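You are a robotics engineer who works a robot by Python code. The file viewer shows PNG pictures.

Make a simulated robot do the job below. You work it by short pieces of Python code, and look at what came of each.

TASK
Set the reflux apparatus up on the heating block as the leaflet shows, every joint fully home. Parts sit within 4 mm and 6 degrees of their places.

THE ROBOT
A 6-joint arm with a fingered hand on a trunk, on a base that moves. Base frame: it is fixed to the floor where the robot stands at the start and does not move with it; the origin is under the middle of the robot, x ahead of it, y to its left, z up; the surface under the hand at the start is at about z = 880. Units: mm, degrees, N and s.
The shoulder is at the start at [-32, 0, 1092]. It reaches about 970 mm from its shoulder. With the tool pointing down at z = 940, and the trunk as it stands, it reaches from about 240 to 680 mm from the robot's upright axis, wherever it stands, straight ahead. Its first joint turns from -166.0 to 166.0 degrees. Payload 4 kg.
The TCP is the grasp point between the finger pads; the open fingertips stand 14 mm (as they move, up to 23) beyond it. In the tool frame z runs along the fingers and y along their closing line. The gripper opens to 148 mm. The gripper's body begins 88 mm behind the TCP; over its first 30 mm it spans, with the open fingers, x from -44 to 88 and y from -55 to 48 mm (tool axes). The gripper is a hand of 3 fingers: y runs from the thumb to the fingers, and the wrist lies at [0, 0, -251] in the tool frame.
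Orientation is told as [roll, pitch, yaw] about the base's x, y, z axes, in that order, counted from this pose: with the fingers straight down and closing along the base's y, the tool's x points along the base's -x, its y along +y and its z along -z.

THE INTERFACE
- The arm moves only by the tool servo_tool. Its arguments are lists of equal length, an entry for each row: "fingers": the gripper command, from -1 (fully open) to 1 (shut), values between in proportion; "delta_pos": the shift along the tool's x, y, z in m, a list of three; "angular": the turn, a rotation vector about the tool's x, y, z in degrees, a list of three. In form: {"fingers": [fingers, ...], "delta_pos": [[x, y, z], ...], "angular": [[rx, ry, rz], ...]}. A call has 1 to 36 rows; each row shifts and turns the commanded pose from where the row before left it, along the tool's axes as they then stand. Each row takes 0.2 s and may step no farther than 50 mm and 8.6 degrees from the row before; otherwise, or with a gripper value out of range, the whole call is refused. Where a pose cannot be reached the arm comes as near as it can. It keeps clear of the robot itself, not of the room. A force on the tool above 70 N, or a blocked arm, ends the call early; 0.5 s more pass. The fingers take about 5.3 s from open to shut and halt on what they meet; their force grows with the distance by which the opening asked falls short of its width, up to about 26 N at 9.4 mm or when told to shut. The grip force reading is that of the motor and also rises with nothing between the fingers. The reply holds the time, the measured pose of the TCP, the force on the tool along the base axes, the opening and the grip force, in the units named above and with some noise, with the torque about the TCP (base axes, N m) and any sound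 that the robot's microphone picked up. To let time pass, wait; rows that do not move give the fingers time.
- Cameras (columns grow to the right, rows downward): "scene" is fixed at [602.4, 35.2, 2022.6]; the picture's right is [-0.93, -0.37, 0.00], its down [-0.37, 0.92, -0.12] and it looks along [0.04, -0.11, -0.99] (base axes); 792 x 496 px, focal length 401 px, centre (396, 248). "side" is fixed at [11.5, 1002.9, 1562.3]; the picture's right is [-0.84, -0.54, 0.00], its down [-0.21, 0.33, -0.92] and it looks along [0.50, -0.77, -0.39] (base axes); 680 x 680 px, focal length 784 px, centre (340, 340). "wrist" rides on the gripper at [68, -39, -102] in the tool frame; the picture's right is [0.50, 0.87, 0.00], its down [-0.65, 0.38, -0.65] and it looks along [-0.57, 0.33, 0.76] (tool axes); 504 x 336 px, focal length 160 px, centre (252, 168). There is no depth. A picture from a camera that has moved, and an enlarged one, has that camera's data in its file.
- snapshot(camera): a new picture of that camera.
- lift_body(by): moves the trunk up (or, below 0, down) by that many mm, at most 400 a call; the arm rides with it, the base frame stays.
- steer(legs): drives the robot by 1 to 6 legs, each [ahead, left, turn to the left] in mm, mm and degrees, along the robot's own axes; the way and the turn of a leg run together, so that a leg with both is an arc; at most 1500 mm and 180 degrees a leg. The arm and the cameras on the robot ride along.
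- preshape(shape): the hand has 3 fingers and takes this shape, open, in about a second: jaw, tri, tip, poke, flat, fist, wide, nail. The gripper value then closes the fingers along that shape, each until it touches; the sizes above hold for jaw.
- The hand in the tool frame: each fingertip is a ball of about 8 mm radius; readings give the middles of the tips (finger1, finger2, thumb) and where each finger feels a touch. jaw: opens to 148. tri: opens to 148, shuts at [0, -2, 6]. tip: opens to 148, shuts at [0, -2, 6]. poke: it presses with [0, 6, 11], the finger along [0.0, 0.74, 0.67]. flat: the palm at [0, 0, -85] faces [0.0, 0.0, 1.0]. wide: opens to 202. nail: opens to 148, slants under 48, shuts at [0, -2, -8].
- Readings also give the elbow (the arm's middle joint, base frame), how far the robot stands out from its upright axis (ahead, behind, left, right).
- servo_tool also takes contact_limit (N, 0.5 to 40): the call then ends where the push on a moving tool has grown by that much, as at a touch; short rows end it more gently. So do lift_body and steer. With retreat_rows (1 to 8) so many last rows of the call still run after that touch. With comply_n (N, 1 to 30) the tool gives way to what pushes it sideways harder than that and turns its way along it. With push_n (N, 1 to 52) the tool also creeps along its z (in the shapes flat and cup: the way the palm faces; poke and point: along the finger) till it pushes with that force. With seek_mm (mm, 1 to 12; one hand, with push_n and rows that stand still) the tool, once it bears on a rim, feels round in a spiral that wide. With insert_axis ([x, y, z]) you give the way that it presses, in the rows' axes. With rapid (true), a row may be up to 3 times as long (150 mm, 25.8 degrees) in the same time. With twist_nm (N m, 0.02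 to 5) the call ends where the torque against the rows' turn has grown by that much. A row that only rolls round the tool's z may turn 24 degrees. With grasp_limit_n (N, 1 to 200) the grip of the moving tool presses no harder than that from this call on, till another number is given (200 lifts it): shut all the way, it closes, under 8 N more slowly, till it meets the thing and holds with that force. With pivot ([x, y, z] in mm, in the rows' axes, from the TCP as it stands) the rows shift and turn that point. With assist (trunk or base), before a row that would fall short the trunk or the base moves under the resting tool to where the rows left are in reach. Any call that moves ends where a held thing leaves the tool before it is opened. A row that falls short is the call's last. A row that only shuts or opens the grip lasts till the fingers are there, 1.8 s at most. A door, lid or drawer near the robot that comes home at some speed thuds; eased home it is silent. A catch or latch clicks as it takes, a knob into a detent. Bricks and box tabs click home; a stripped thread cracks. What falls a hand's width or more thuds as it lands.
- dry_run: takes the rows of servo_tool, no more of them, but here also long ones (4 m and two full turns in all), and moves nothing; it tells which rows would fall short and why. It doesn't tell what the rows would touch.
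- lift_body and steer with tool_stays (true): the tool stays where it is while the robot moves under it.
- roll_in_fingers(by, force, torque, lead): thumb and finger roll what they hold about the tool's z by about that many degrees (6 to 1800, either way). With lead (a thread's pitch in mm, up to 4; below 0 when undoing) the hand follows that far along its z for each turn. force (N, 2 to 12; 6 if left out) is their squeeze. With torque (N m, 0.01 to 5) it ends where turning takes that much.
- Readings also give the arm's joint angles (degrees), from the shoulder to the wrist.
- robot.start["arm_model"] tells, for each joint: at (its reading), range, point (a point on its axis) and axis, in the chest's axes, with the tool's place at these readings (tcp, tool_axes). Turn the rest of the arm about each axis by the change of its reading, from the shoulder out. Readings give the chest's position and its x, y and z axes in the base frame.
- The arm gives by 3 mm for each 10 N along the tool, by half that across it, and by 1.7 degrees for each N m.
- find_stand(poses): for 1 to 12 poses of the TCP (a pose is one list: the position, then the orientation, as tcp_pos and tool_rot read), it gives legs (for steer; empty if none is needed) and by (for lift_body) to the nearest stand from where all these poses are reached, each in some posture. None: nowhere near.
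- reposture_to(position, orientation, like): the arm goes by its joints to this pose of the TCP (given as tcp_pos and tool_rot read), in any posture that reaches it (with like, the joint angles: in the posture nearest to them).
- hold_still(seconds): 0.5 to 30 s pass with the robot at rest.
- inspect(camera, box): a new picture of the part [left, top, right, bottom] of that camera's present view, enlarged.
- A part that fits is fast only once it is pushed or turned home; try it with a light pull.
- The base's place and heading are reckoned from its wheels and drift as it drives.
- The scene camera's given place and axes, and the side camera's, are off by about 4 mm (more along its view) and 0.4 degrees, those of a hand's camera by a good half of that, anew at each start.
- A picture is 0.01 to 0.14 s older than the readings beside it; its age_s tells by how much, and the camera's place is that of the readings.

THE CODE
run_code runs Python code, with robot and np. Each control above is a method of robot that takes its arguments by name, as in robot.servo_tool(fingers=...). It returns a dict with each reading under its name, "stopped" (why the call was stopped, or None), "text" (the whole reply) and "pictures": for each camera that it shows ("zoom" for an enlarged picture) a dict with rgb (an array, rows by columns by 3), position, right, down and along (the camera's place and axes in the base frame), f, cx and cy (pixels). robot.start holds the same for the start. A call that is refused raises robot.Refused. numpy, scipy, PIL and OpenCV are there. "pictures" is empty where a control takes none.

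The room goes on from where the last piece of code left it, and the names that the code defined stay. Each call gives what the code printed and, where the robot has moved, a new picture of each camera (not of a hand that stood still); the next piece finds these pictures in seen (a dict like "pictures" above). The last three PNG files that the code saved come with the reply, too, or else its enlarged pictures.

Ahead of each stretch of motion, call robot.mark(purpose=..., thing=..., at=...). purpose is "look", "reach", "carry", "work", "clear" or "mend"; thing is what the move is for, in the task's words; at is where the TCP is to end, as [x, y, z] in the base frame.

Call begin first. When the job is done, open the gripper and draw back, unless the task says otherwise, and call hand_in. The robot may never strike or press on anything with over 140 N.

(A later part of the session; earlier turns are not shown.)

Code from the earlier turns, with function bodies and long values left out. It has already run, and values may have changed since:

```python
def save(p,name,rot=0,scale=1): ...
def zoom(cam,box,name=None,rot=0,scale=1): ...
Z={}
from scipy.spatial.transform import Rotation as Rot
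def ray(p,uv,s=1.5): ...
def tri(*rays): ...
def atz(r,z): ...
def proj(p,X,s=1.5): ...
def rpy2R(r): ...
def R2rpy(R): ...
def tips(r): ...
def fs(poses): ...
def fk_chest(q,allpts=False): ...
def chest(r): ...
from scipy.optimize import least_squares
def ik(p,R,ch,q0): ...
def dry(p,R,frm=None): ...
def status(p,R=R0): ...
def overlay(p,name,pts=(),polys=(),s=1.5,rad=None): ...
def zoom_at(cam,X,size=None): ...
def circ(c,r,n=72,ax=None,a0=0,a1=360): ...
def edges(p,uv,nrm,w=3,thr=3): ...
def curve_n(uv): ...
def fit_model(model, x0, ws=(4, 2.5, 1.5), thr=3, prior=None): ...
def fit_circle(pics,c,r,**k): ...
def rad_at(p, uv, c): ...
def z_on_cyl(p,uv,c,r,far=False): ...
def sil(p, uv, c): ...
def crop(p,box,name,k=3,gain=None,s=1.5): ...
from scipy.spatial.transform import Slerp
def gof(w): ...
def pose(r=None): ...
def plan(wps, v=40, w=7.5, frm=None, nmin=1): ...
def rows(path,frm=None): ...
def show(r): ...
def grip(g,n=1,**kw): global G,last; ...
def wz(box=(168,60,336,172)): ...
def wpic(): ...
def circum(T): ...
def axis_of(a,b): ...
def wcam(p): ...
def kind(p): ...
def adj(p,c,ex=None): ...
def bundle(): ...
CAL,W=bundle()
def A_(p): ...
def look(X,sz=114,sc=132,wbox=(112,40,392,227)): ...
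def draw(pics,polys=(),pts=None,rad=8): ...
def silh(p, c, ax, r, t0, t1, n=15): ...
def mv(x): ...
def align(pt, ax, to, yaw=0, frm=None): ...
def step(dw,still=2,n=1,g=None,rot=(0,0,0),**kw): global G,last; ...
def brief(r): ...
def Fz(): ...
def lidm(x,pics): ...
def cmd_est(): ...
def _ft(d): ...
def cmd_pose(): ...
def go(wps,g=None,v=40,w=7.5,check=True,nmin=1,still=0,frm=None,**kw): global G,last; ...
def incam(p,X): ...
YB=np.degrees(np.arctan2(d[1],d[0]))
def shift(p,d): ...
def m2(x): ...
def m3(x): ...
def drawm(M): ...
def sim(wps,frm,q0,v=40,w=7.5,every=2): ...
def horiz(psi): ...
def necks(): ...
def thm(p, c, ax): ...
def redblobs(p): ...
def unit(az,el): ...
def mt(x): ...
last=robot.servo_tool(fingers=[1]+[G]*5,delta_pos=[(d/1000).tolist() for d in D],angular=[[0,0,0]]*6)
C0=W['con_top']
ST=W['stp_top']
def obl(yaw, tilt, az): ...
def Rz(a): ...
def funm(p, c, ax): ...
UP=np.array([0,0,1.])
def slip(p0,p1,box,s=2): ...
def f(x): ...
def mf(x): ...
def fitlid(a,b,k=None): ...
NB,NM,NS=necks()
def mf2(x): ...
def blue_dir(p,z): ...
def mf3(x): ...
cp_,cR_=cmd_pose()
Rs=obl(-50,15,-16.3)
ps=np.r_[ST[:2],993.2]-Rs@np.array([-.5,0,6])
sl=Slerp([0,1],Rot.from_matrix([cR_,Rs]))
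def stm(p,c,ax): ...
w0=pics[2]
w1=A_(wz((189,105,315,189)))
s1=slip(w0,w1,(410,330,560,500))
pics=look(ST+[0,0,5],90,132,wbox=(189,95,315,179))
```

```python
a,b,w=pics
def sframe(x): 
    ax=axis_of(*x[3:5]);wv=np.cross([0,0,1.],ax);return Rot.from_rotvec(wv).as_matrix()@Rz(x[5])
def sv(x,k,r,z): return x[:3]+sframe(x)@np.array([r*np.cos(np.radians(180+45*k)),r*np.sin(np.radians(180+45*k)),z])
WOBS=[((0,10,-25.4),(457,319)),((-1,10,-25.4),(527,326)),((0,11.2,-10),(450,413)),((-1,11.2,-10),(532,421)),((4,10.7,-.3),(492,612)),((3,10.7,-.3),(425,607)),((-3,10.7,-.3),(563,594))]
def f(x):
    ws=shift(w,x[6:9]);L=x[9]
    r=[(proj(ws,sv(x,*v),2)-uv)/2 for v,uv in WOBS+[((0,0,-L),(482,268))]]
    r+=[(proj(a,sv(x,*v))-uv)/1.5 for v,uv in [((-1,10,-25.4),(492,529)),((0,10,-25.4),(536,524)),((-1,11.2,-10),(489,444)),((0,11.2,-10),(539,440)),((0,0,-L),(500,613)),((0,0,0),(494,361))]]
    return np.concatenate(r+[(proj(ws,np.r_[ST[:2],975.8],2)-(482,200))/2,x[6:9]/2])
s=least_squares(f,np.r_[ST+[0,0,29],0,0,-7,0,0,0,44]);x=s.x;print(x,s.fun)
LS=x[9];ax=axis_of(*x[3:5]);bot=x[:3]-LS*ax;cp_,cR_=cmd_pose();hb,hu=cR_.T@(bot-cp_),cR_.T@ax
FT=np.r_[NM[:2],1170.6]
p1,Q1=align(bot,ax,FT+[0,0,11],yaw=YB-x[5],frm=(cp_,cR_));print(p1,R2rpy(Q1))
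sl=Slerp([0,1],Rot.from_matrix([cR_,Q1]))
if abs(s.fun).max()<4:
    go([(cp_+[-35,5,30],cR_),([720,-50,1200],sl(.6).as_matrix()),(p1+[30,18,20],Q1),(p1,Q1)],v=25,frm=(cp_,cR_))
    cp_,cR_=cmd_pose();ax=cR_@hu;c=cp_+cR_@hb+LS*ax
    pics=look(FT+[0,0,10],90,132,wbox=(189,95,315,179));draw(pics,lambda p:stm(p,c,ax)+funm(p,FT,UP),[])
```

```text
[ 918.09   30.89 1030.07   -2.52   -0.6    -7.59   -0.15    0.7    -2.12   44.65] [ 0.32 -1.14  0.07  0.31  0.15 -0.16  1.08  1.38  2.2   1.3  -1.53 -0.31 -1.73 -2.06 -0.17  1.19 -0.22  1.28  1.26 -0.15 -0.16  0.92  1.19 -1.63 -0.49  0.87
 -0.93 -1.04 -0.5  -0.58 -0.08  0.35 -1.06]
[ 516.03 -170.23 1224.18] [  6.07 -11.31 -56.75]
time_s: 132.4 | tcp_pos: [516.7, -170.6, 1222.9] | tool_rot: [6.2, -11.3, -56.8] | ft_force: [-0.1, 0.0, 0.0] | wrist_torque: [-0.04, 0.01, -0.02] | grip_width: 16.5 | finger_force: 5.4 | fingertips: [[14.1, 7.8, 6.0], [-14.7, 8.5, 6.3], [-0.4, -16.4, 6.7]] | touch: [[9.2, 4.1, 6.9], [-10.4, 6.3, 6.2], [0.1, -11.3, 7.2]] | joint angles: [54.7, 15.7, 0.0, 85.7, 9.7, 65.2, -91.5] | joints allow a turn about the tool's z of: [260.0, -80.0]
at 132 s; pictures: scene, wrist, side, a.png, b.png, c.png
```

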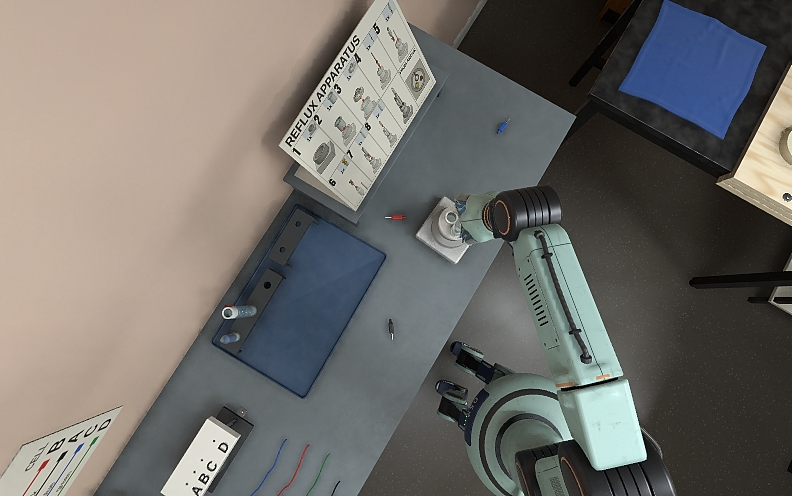

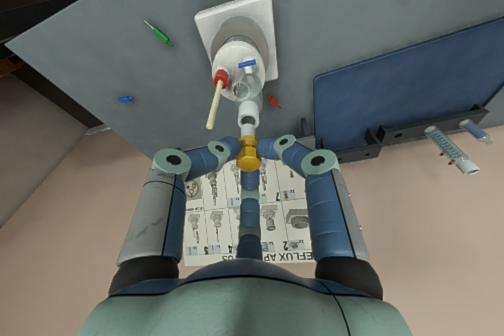

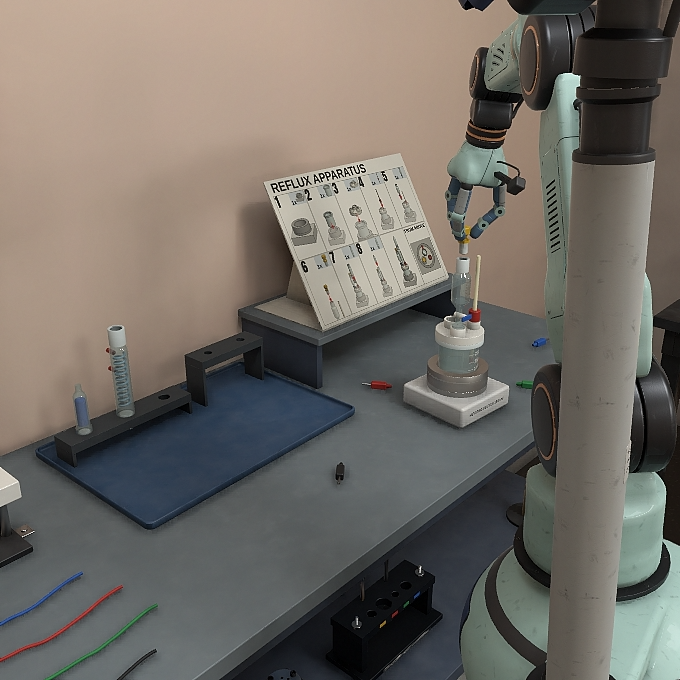

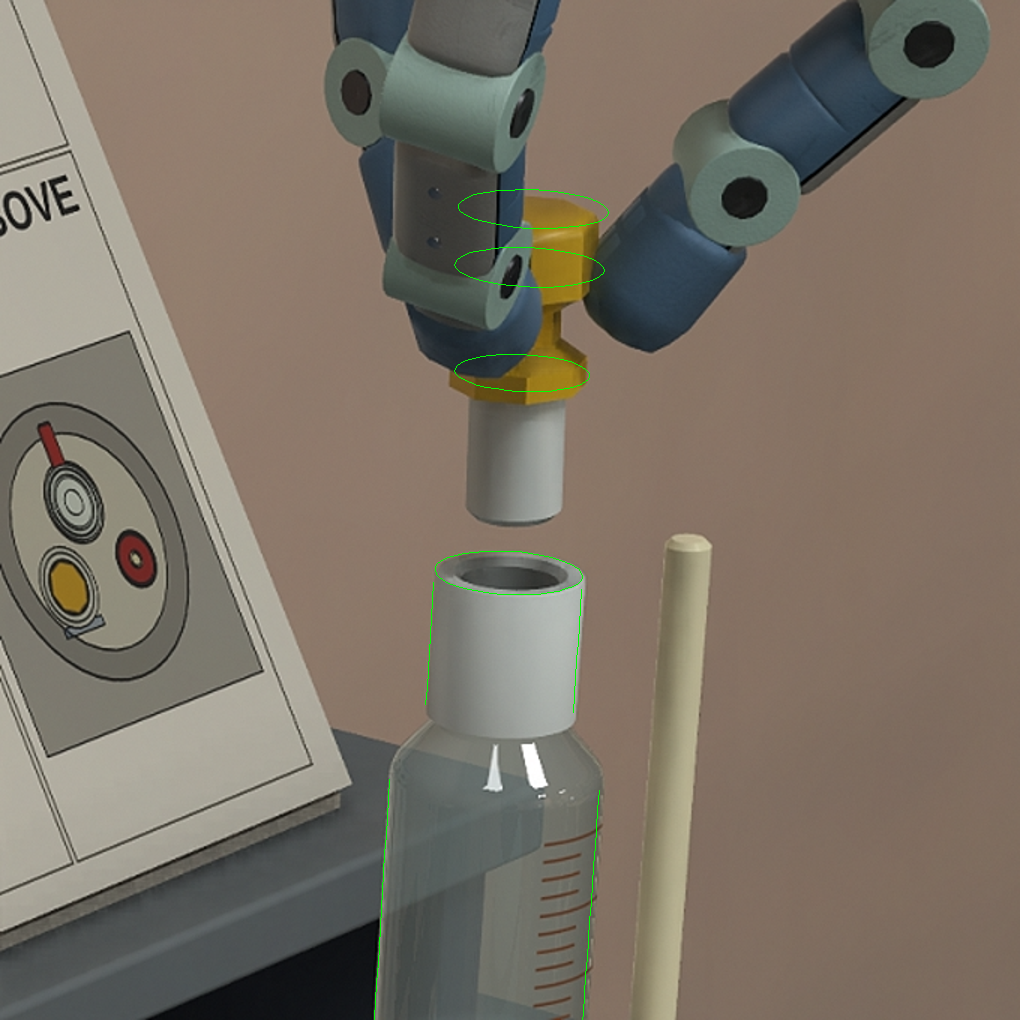

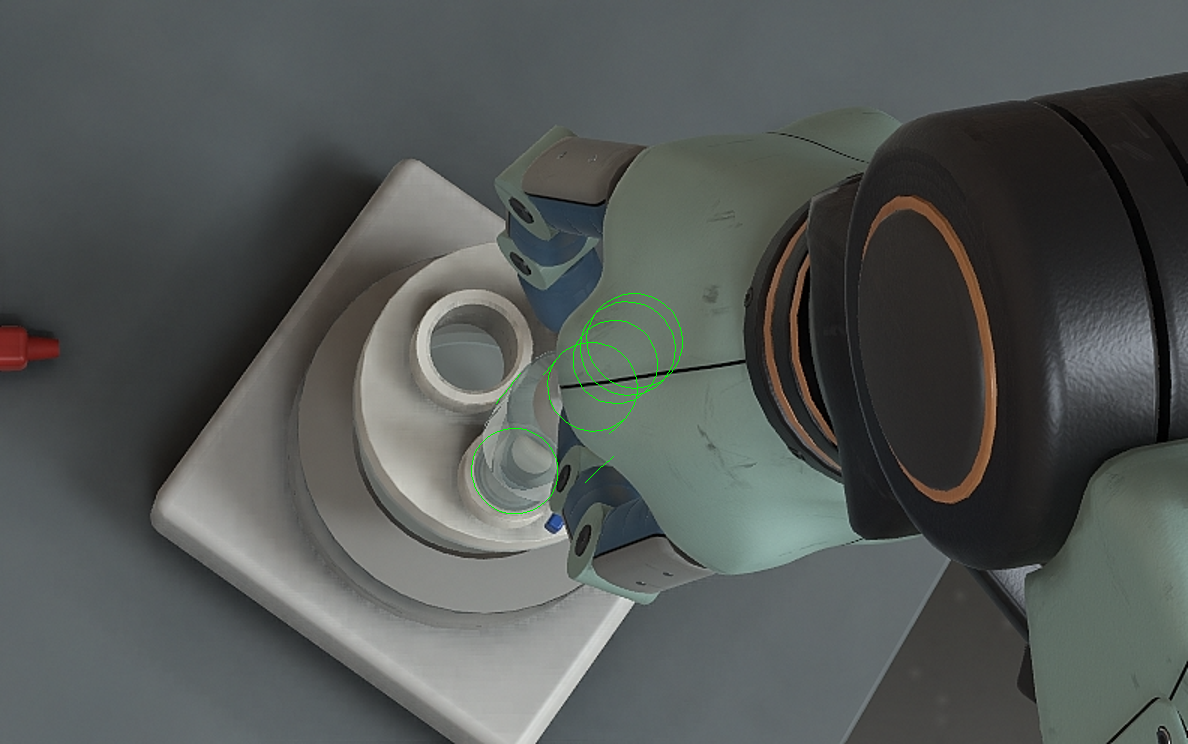

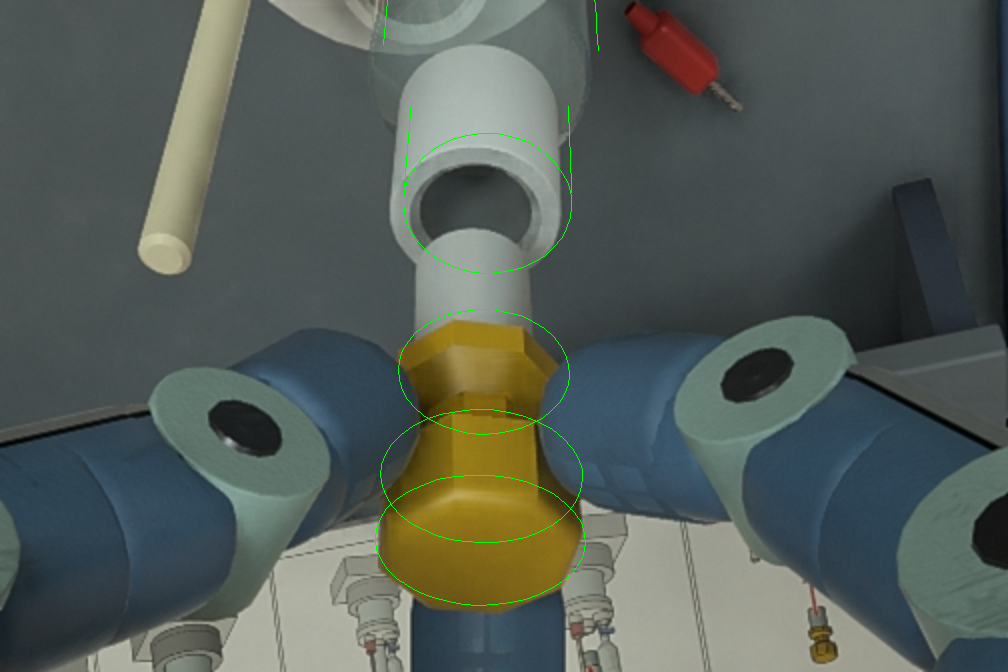

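```python
import inspect as _i
print(cmd_pose())
```

```text
(array([ 516.07, -170.26, 1224.45]), array([[-0.54,  0.82,  0.19],
       [ 0.82,  0.56, -0.1 ],
       [-0.2 ,  0.1 , -0.98]]))
at 132 s; pictures: scene, wrist, side
```

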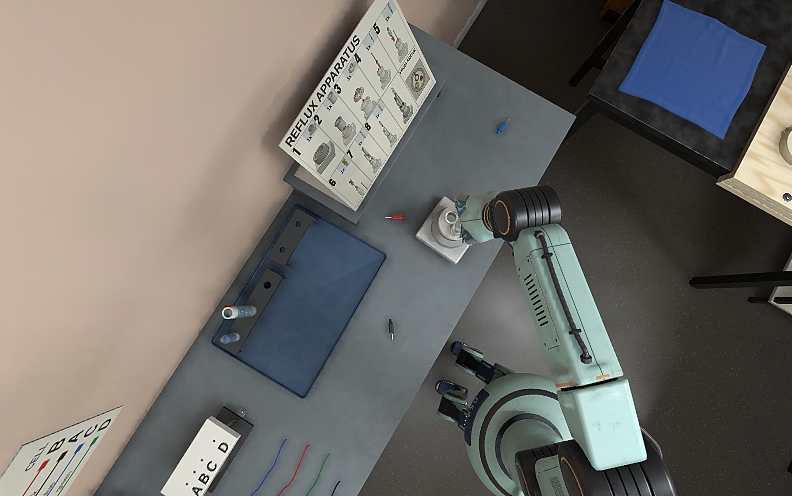

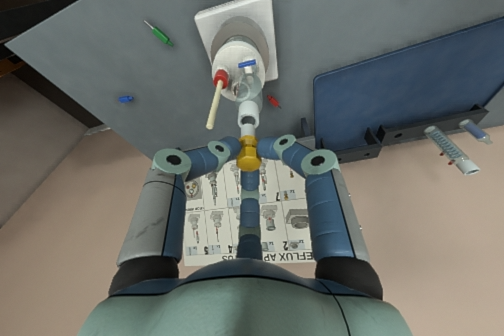

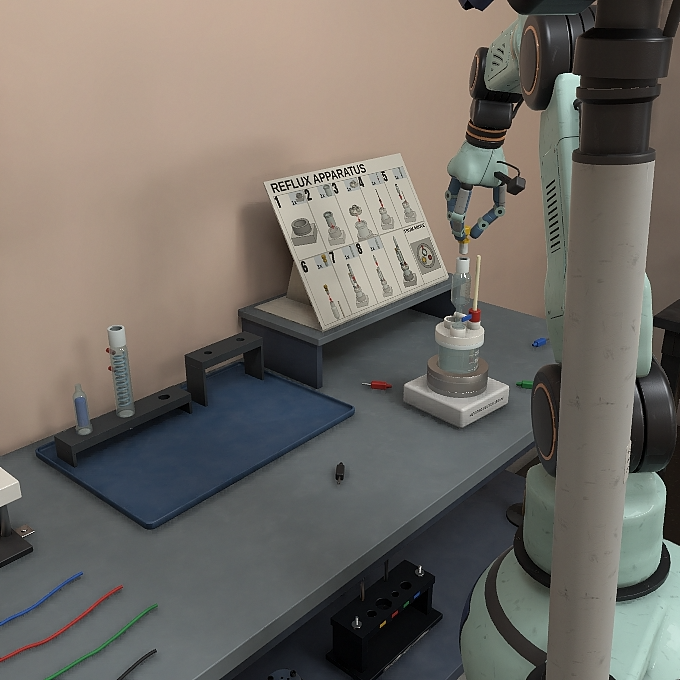

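```python
pics=look(FT+[0,0,10]);draw(pics,[circ(FT,10)],pts=[FT])
print(last['text'])
```

```text
time_s: 132.4
tcp_pos: [516.7, -170.6, 1222.9]
tool_rot: [6.2, -11.3, -56.8]
ft_force: [-0.1, 0.0, 0.0]
wrist_torque: [-0.04, 0.01, -0.02]
grip_width: 16.5
finger_force: 5.4
shape: jaw
fingertips: [[14.1, 7.8, 6.0], [-14.7, 8.5, 6.3], [-0.4, -16.4, 6.7]]
touch: [[9.2, 4.1, 6.9], [-10.4, 6.3, 6.2], [0.1, -11.3, 7.2]]
joint angles: [54.7, 15.7, 0.0, 85.7, 9.7, 65.2, -91.5]
elbow: [272.7, 140.2, 1509.4]
joints allow a turn about the tool's z of: [260.0, -80.0]
trunk travel left (down, up): [-316.0, 0.0]
robot x, y, heading: [174.1, 250.7, -0.2]
stands out: [393.0, 260.0, 351.0, 460.0]
chest position: [138.7, 251.0, 1171.2]
chest axes: [[0.9977, -0.0031, -0.0681], [0.0031, 1.0, -0.0001], [0.0681, -0.0001, 0.9977]]
at 132 s; pictures: a.png, b.png, c.png
```

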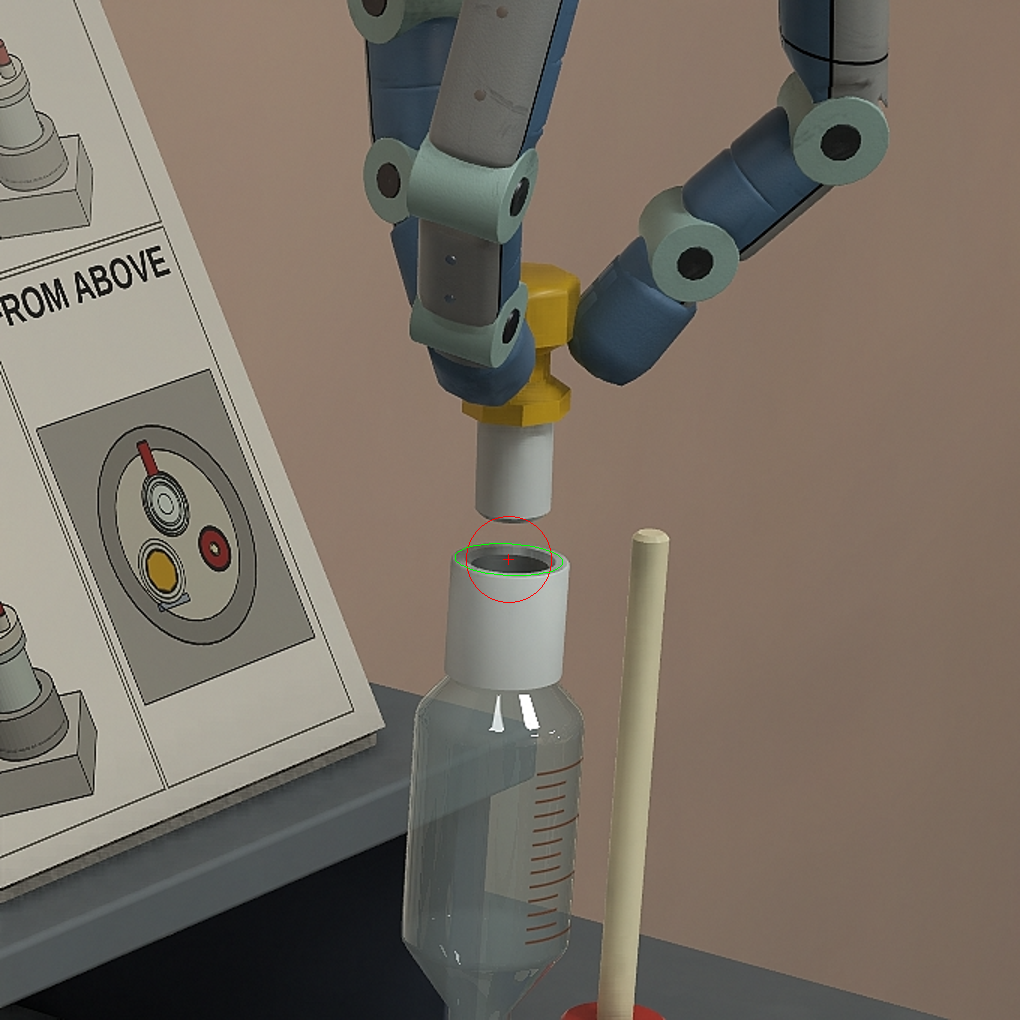

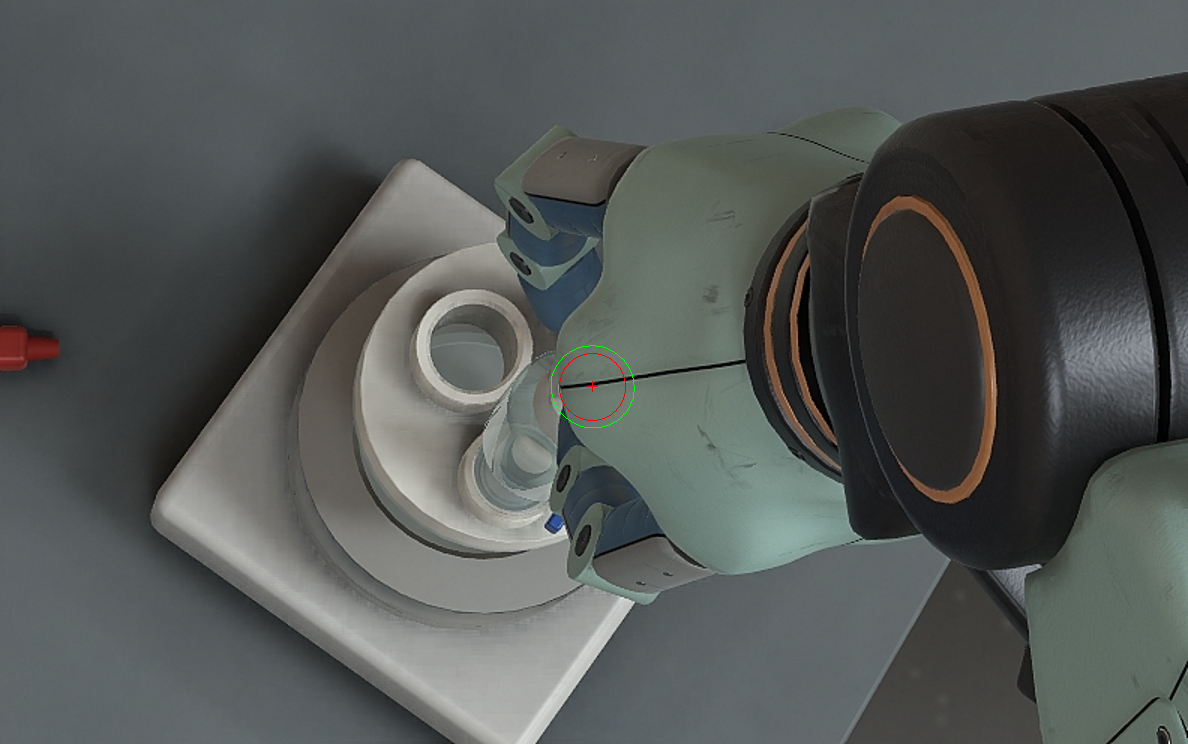

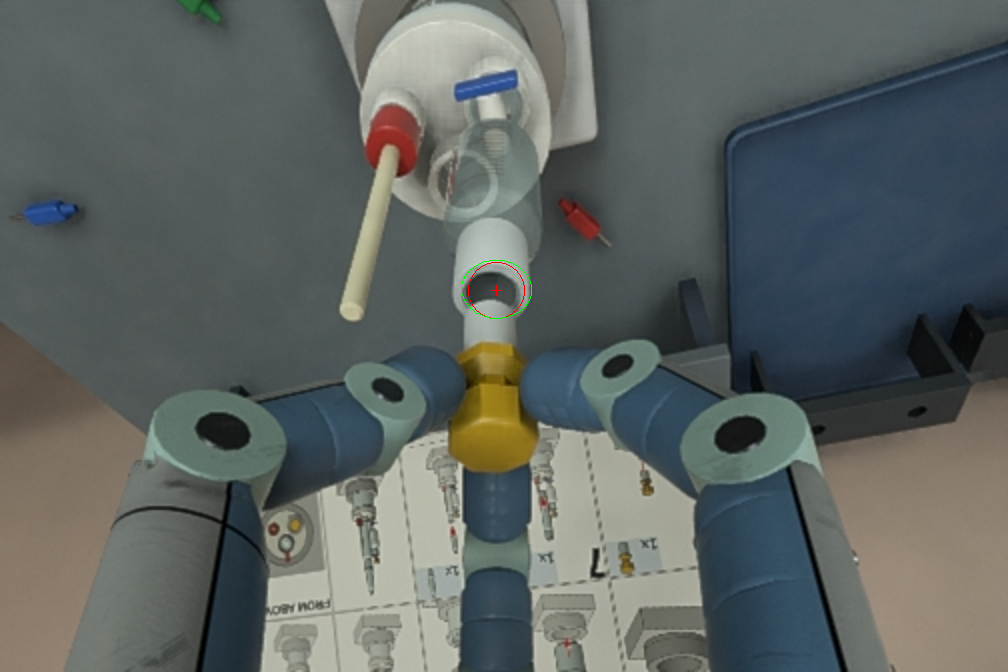

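```python
p,R=cmd_pose()
robot.mark(purpose='carry',thing='stopper',at=[516,-170,1194])
go([(p+[0,0.2,-31],R)],v=3.5,still=2,contact_limit=4)
pics=look(FT+[0,0,10]);draw(pics,[circ(FT,10)],pts=[])
```

```text
time_s: 135.3 | tcp_pos: [515.5, -169.3, 1192.6] | tool_rot: [6.0, -11.3, -56.7] | ft_force: [0.0, -0.7, 2.4] | mean force: [0.12, -0.4, 3.41] | wrist_torque: [0.0, -0.03, -0.02] | grip_width: 17.2 | finger_force: 7.8 | fingertips: [[13.2, 8.4, 5.4], [-14.7, 8.5, 6.3], [-0.4, -16.4, 6.7]] | touch: [[8.2, 4.0, 5.8], [-10.2, 6.2, 5.2], [-0.6, -11.9, 5.3]] | joint angles: [54.3, 16.4, 0.0, 89.7, 10.0, 60.4, -92.1] | joints allow a turn about the tool's z of: [260.0, -80.0]
at 135 s; pictures: scene, wrist, side, a.png, b.png, c.png
```

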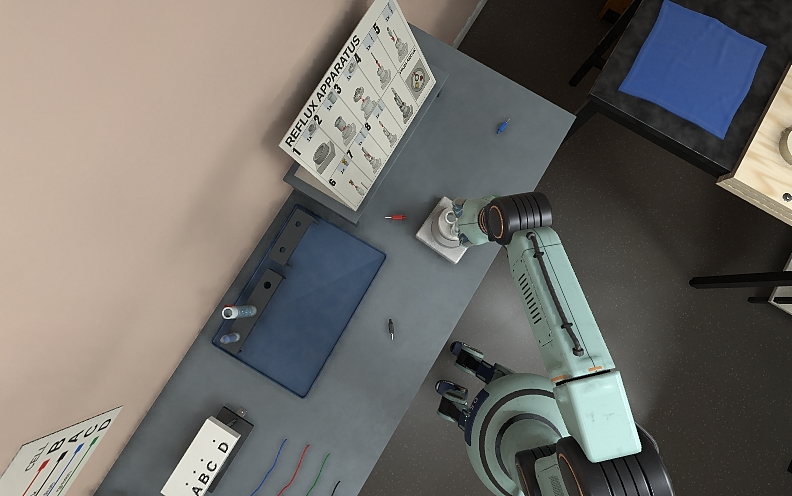

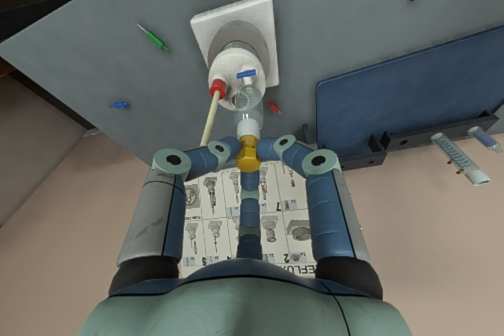

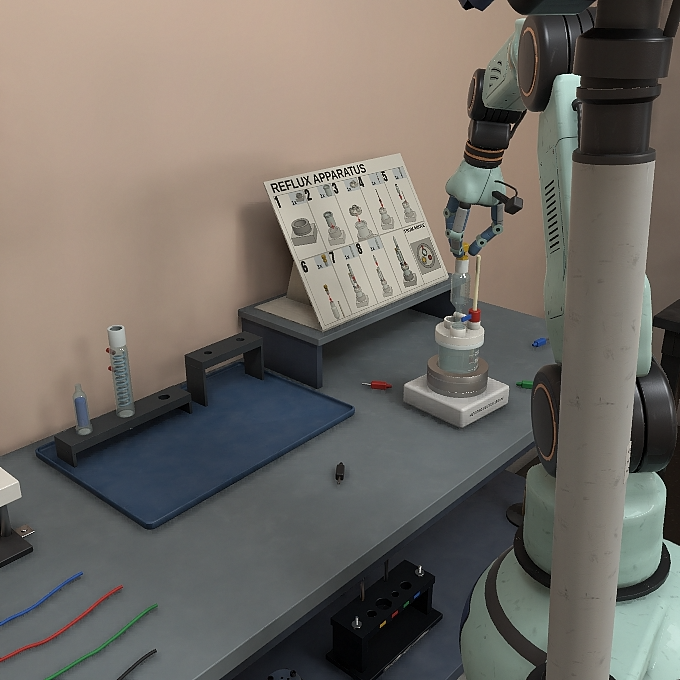

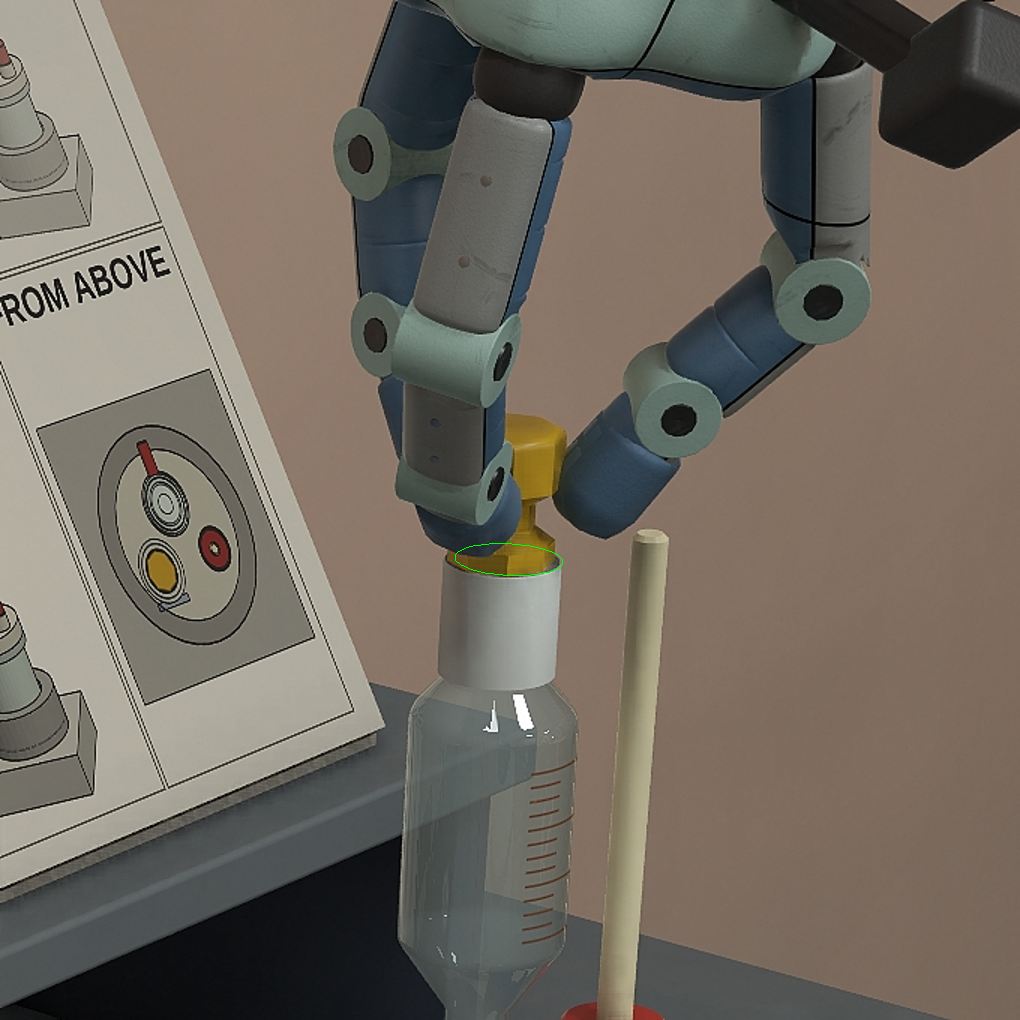

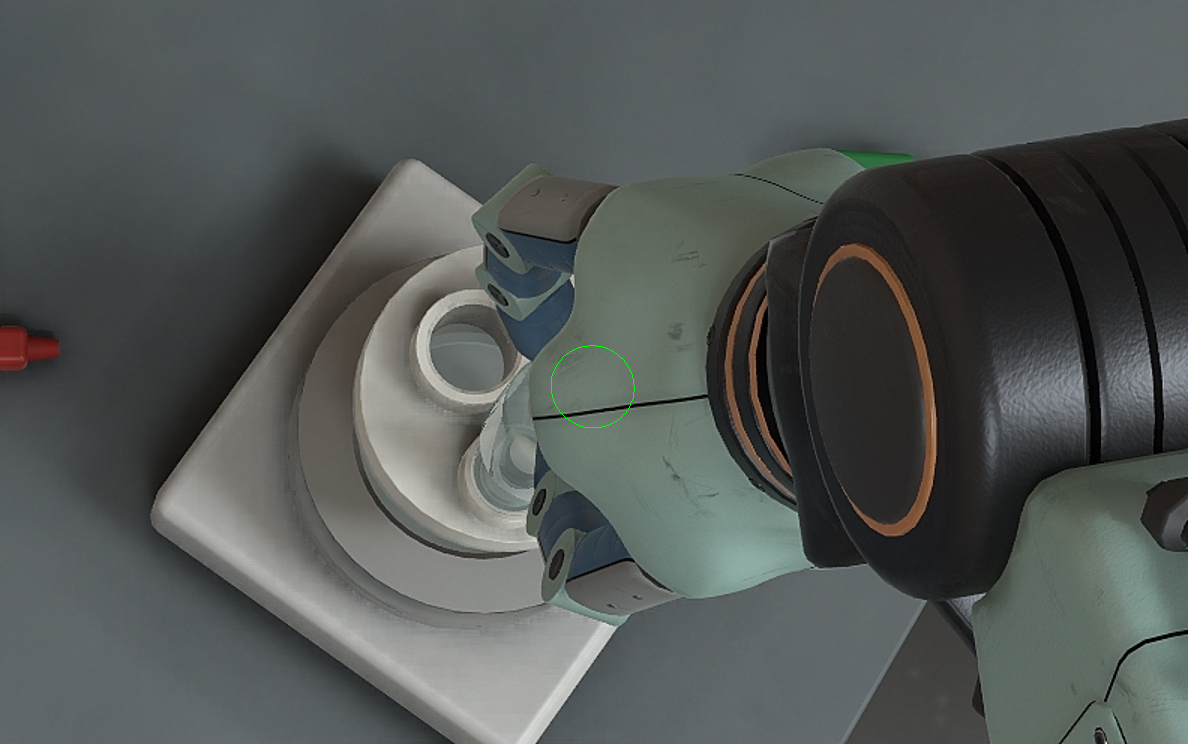

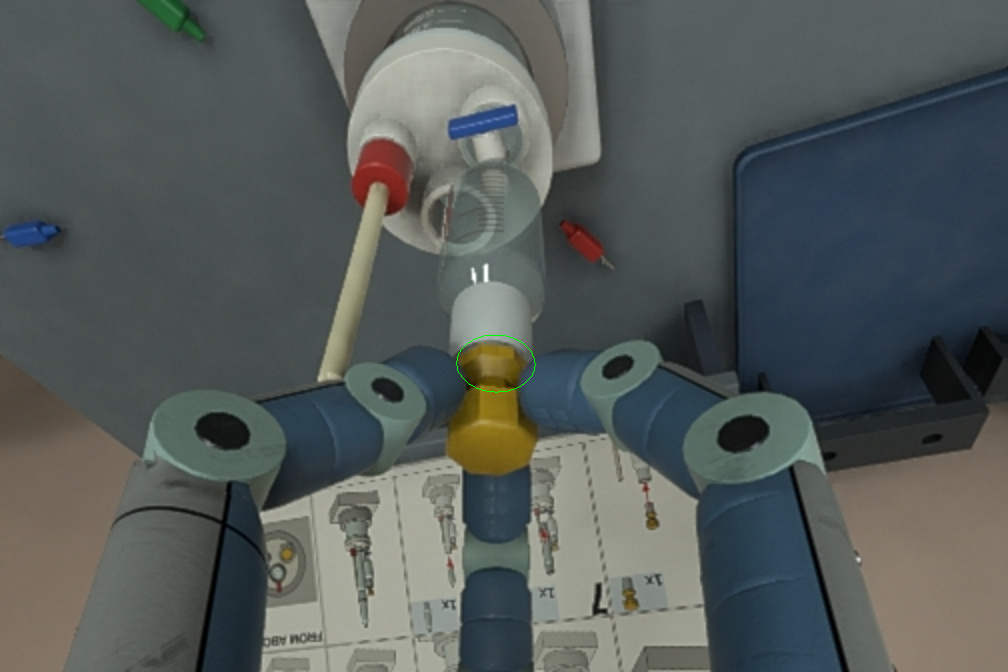

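```python
p,R=cmd_pose()
robot.mark(purpose='clear',thing='stopper',at=[516,-170,1232])
grip(gof(34),1)
go([(p+[0,0,39],R)],v=14,frm=(p,R))
pics=look(FT+[0,0,10]);draw(pics,[circ(FT,10)],pts=[])
```

```text
time_s: 136.4 | tcp_pos: [517.3, -170.0, 1192.7] | tool_rot: [6.0, -11.2, -56.8] | ft_force: [-1.4, 0.3, -0.7] | mean force: [-0.2, -0.34, 1.29] | wrist_torque: [0.0, 0.04, -0.01] | grip_width: 33.7 | finger_force: 0.0 | fingertips: [[20.4, 12.4, 5.2], [-22.2, 12.6, 5.9], [0.5, -24.0, 5.7]] | joint angles: [54.3, 16.5, 0.0, 89.8, 10.0, 60.3, -92.0] | joints allow a turn about the tool's z of: [260.0, -80.0]
time_s: 137.8 | tcp_pos: [517.2, -169.4, 1231.2] | tool_rot: [6.0, -11.2, -56.8] | ft_force: [-0.5, -0.4, -0.1] | wrist_torque: [0.02, -0.01, -0.01] | grip_width: 33.6 | finger_force: 0.1 | fingertips: [[20.4, 12.4, 5.2], [-22.2, 12.6, 5.9], [0.5, -24.0, 5.7]] | joint angles: [54.7, 15.4, 0.0, 84.7, 9.5, 66.4, -91.2] | joints allow a turn about the tool's z of: [260.0, -80.0]
at 138 s; pictures: scene, wrist, side, a.png, b.png, c.png
```

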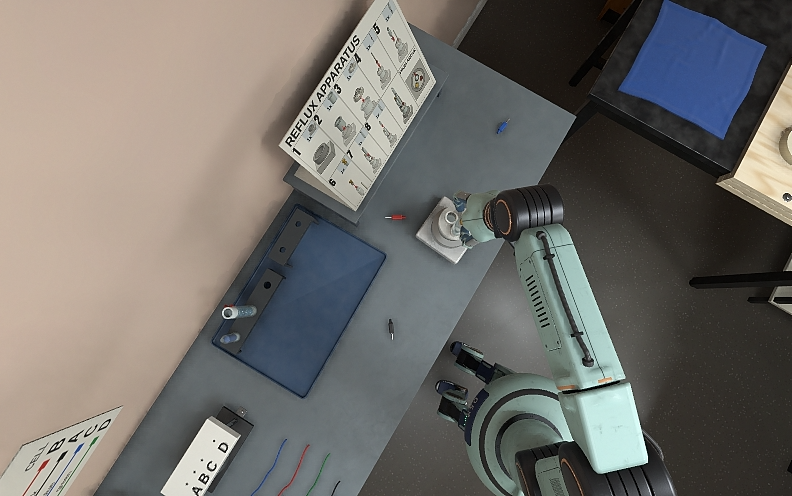

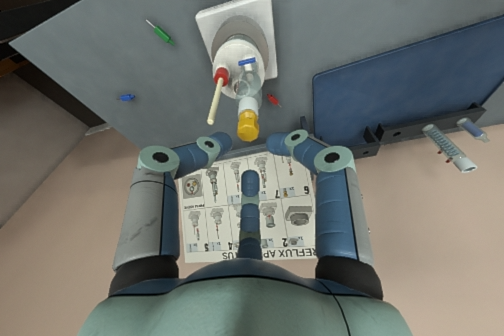

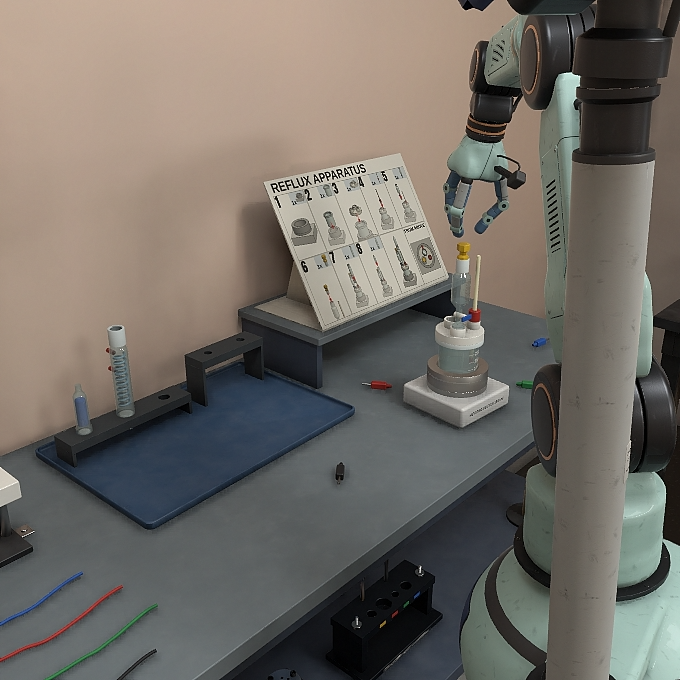

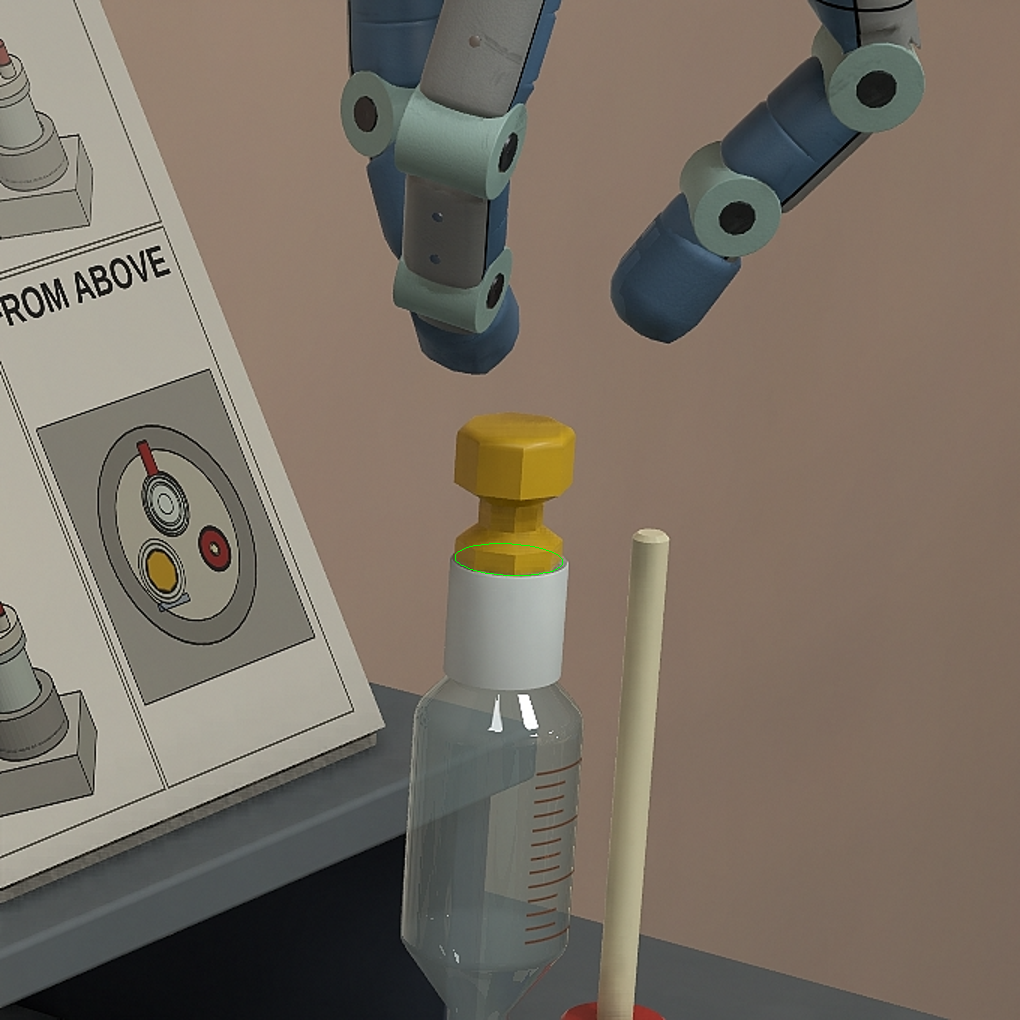

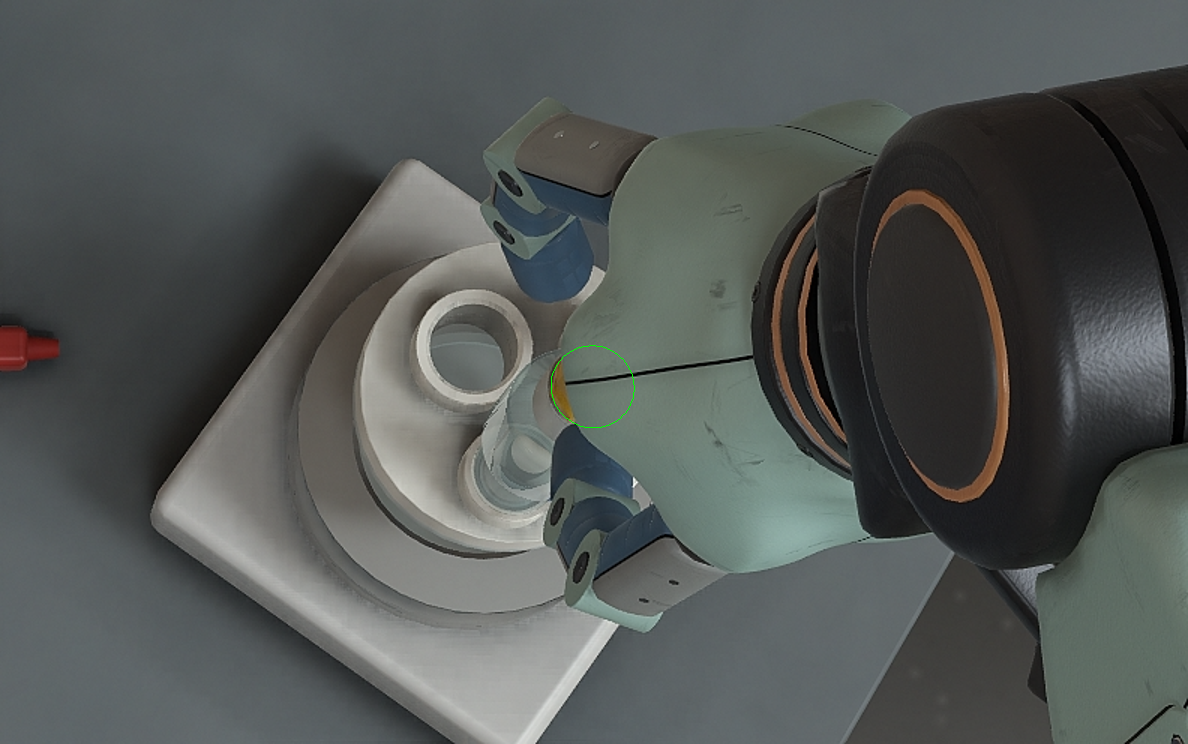

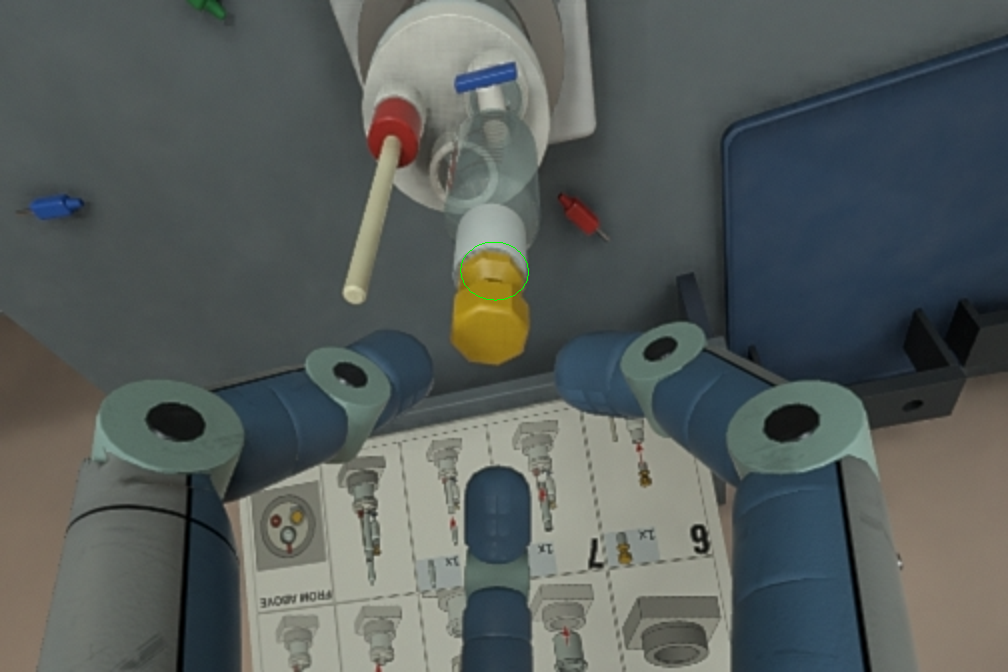

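```python
print(W)
pics=look(C0+[0,0,-75],sz=125,sc=100)
draw(pics,[circ(C0,13.35),circ(C0-[0,0,28],13.35),circ(C0-[0,0,155.5],14.9)],pts=[])
```

```text
{'blk_top': array([ 524.25, -196.56,  963.09]), 'con_bot': array([942.15, 215.42, 926.15]), 'con_top': array([ 942.22,  215.43, 1081.62]), 'dry_bot': array([953.01, 294.31, 926.13]), 'dry_top': array([ 953.25,  294.4 , 1009.55]), 'fun_top': array([ 931.5 ,  136.34, 1049.7 ]), 'g_cone': array([ 457.86, -330.55,  886.53]), 'hole': array([906.25, -46.69, 975.9 ]), 'k_cone': array([586.64,  96.79, 886.53]), 'k_pin': array([558.62, 147.61, 887.05]), 'lid_big': array([802.92, 306.43, 922.27]), 'lid_c': array([788.79, 313.83, 908.06]), 'lid_mid': array([786.77, 339.02, 922.26]), 'lid_sml': array([767.41, 299.71, 922.26]), 'r1_c': array([901.38, 100.2 , 925.96]), 'r1_foot': array([902.13, 105.68, 886.47]), 'r2_c1': array([946.29,  63.49, 975.69]), 'r2_c2': array([897.41,  70.18, 975.8 ]), 'r2_c3': array([877.12, -77.55, 975.81]), 'r2_foot': array([897.38,  70.1 , 886.34]), 'r2_foot2': array([877.8 , -72.05, 886.48]), 'stp_top': array([ 917.23,   32.4 , 1001.22]), 'th_bulb': array([757.8 ,  89.44, 896.43]), 'th_coltop': array([723.03, 187.62, 898.18]), 'th_end': array([690.73, 280.79, 898.82]), 'ves_top': array([820.8 ,  78.59, 972.11])}
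at 138 s; pictures: a.png, b.png, c.png
```

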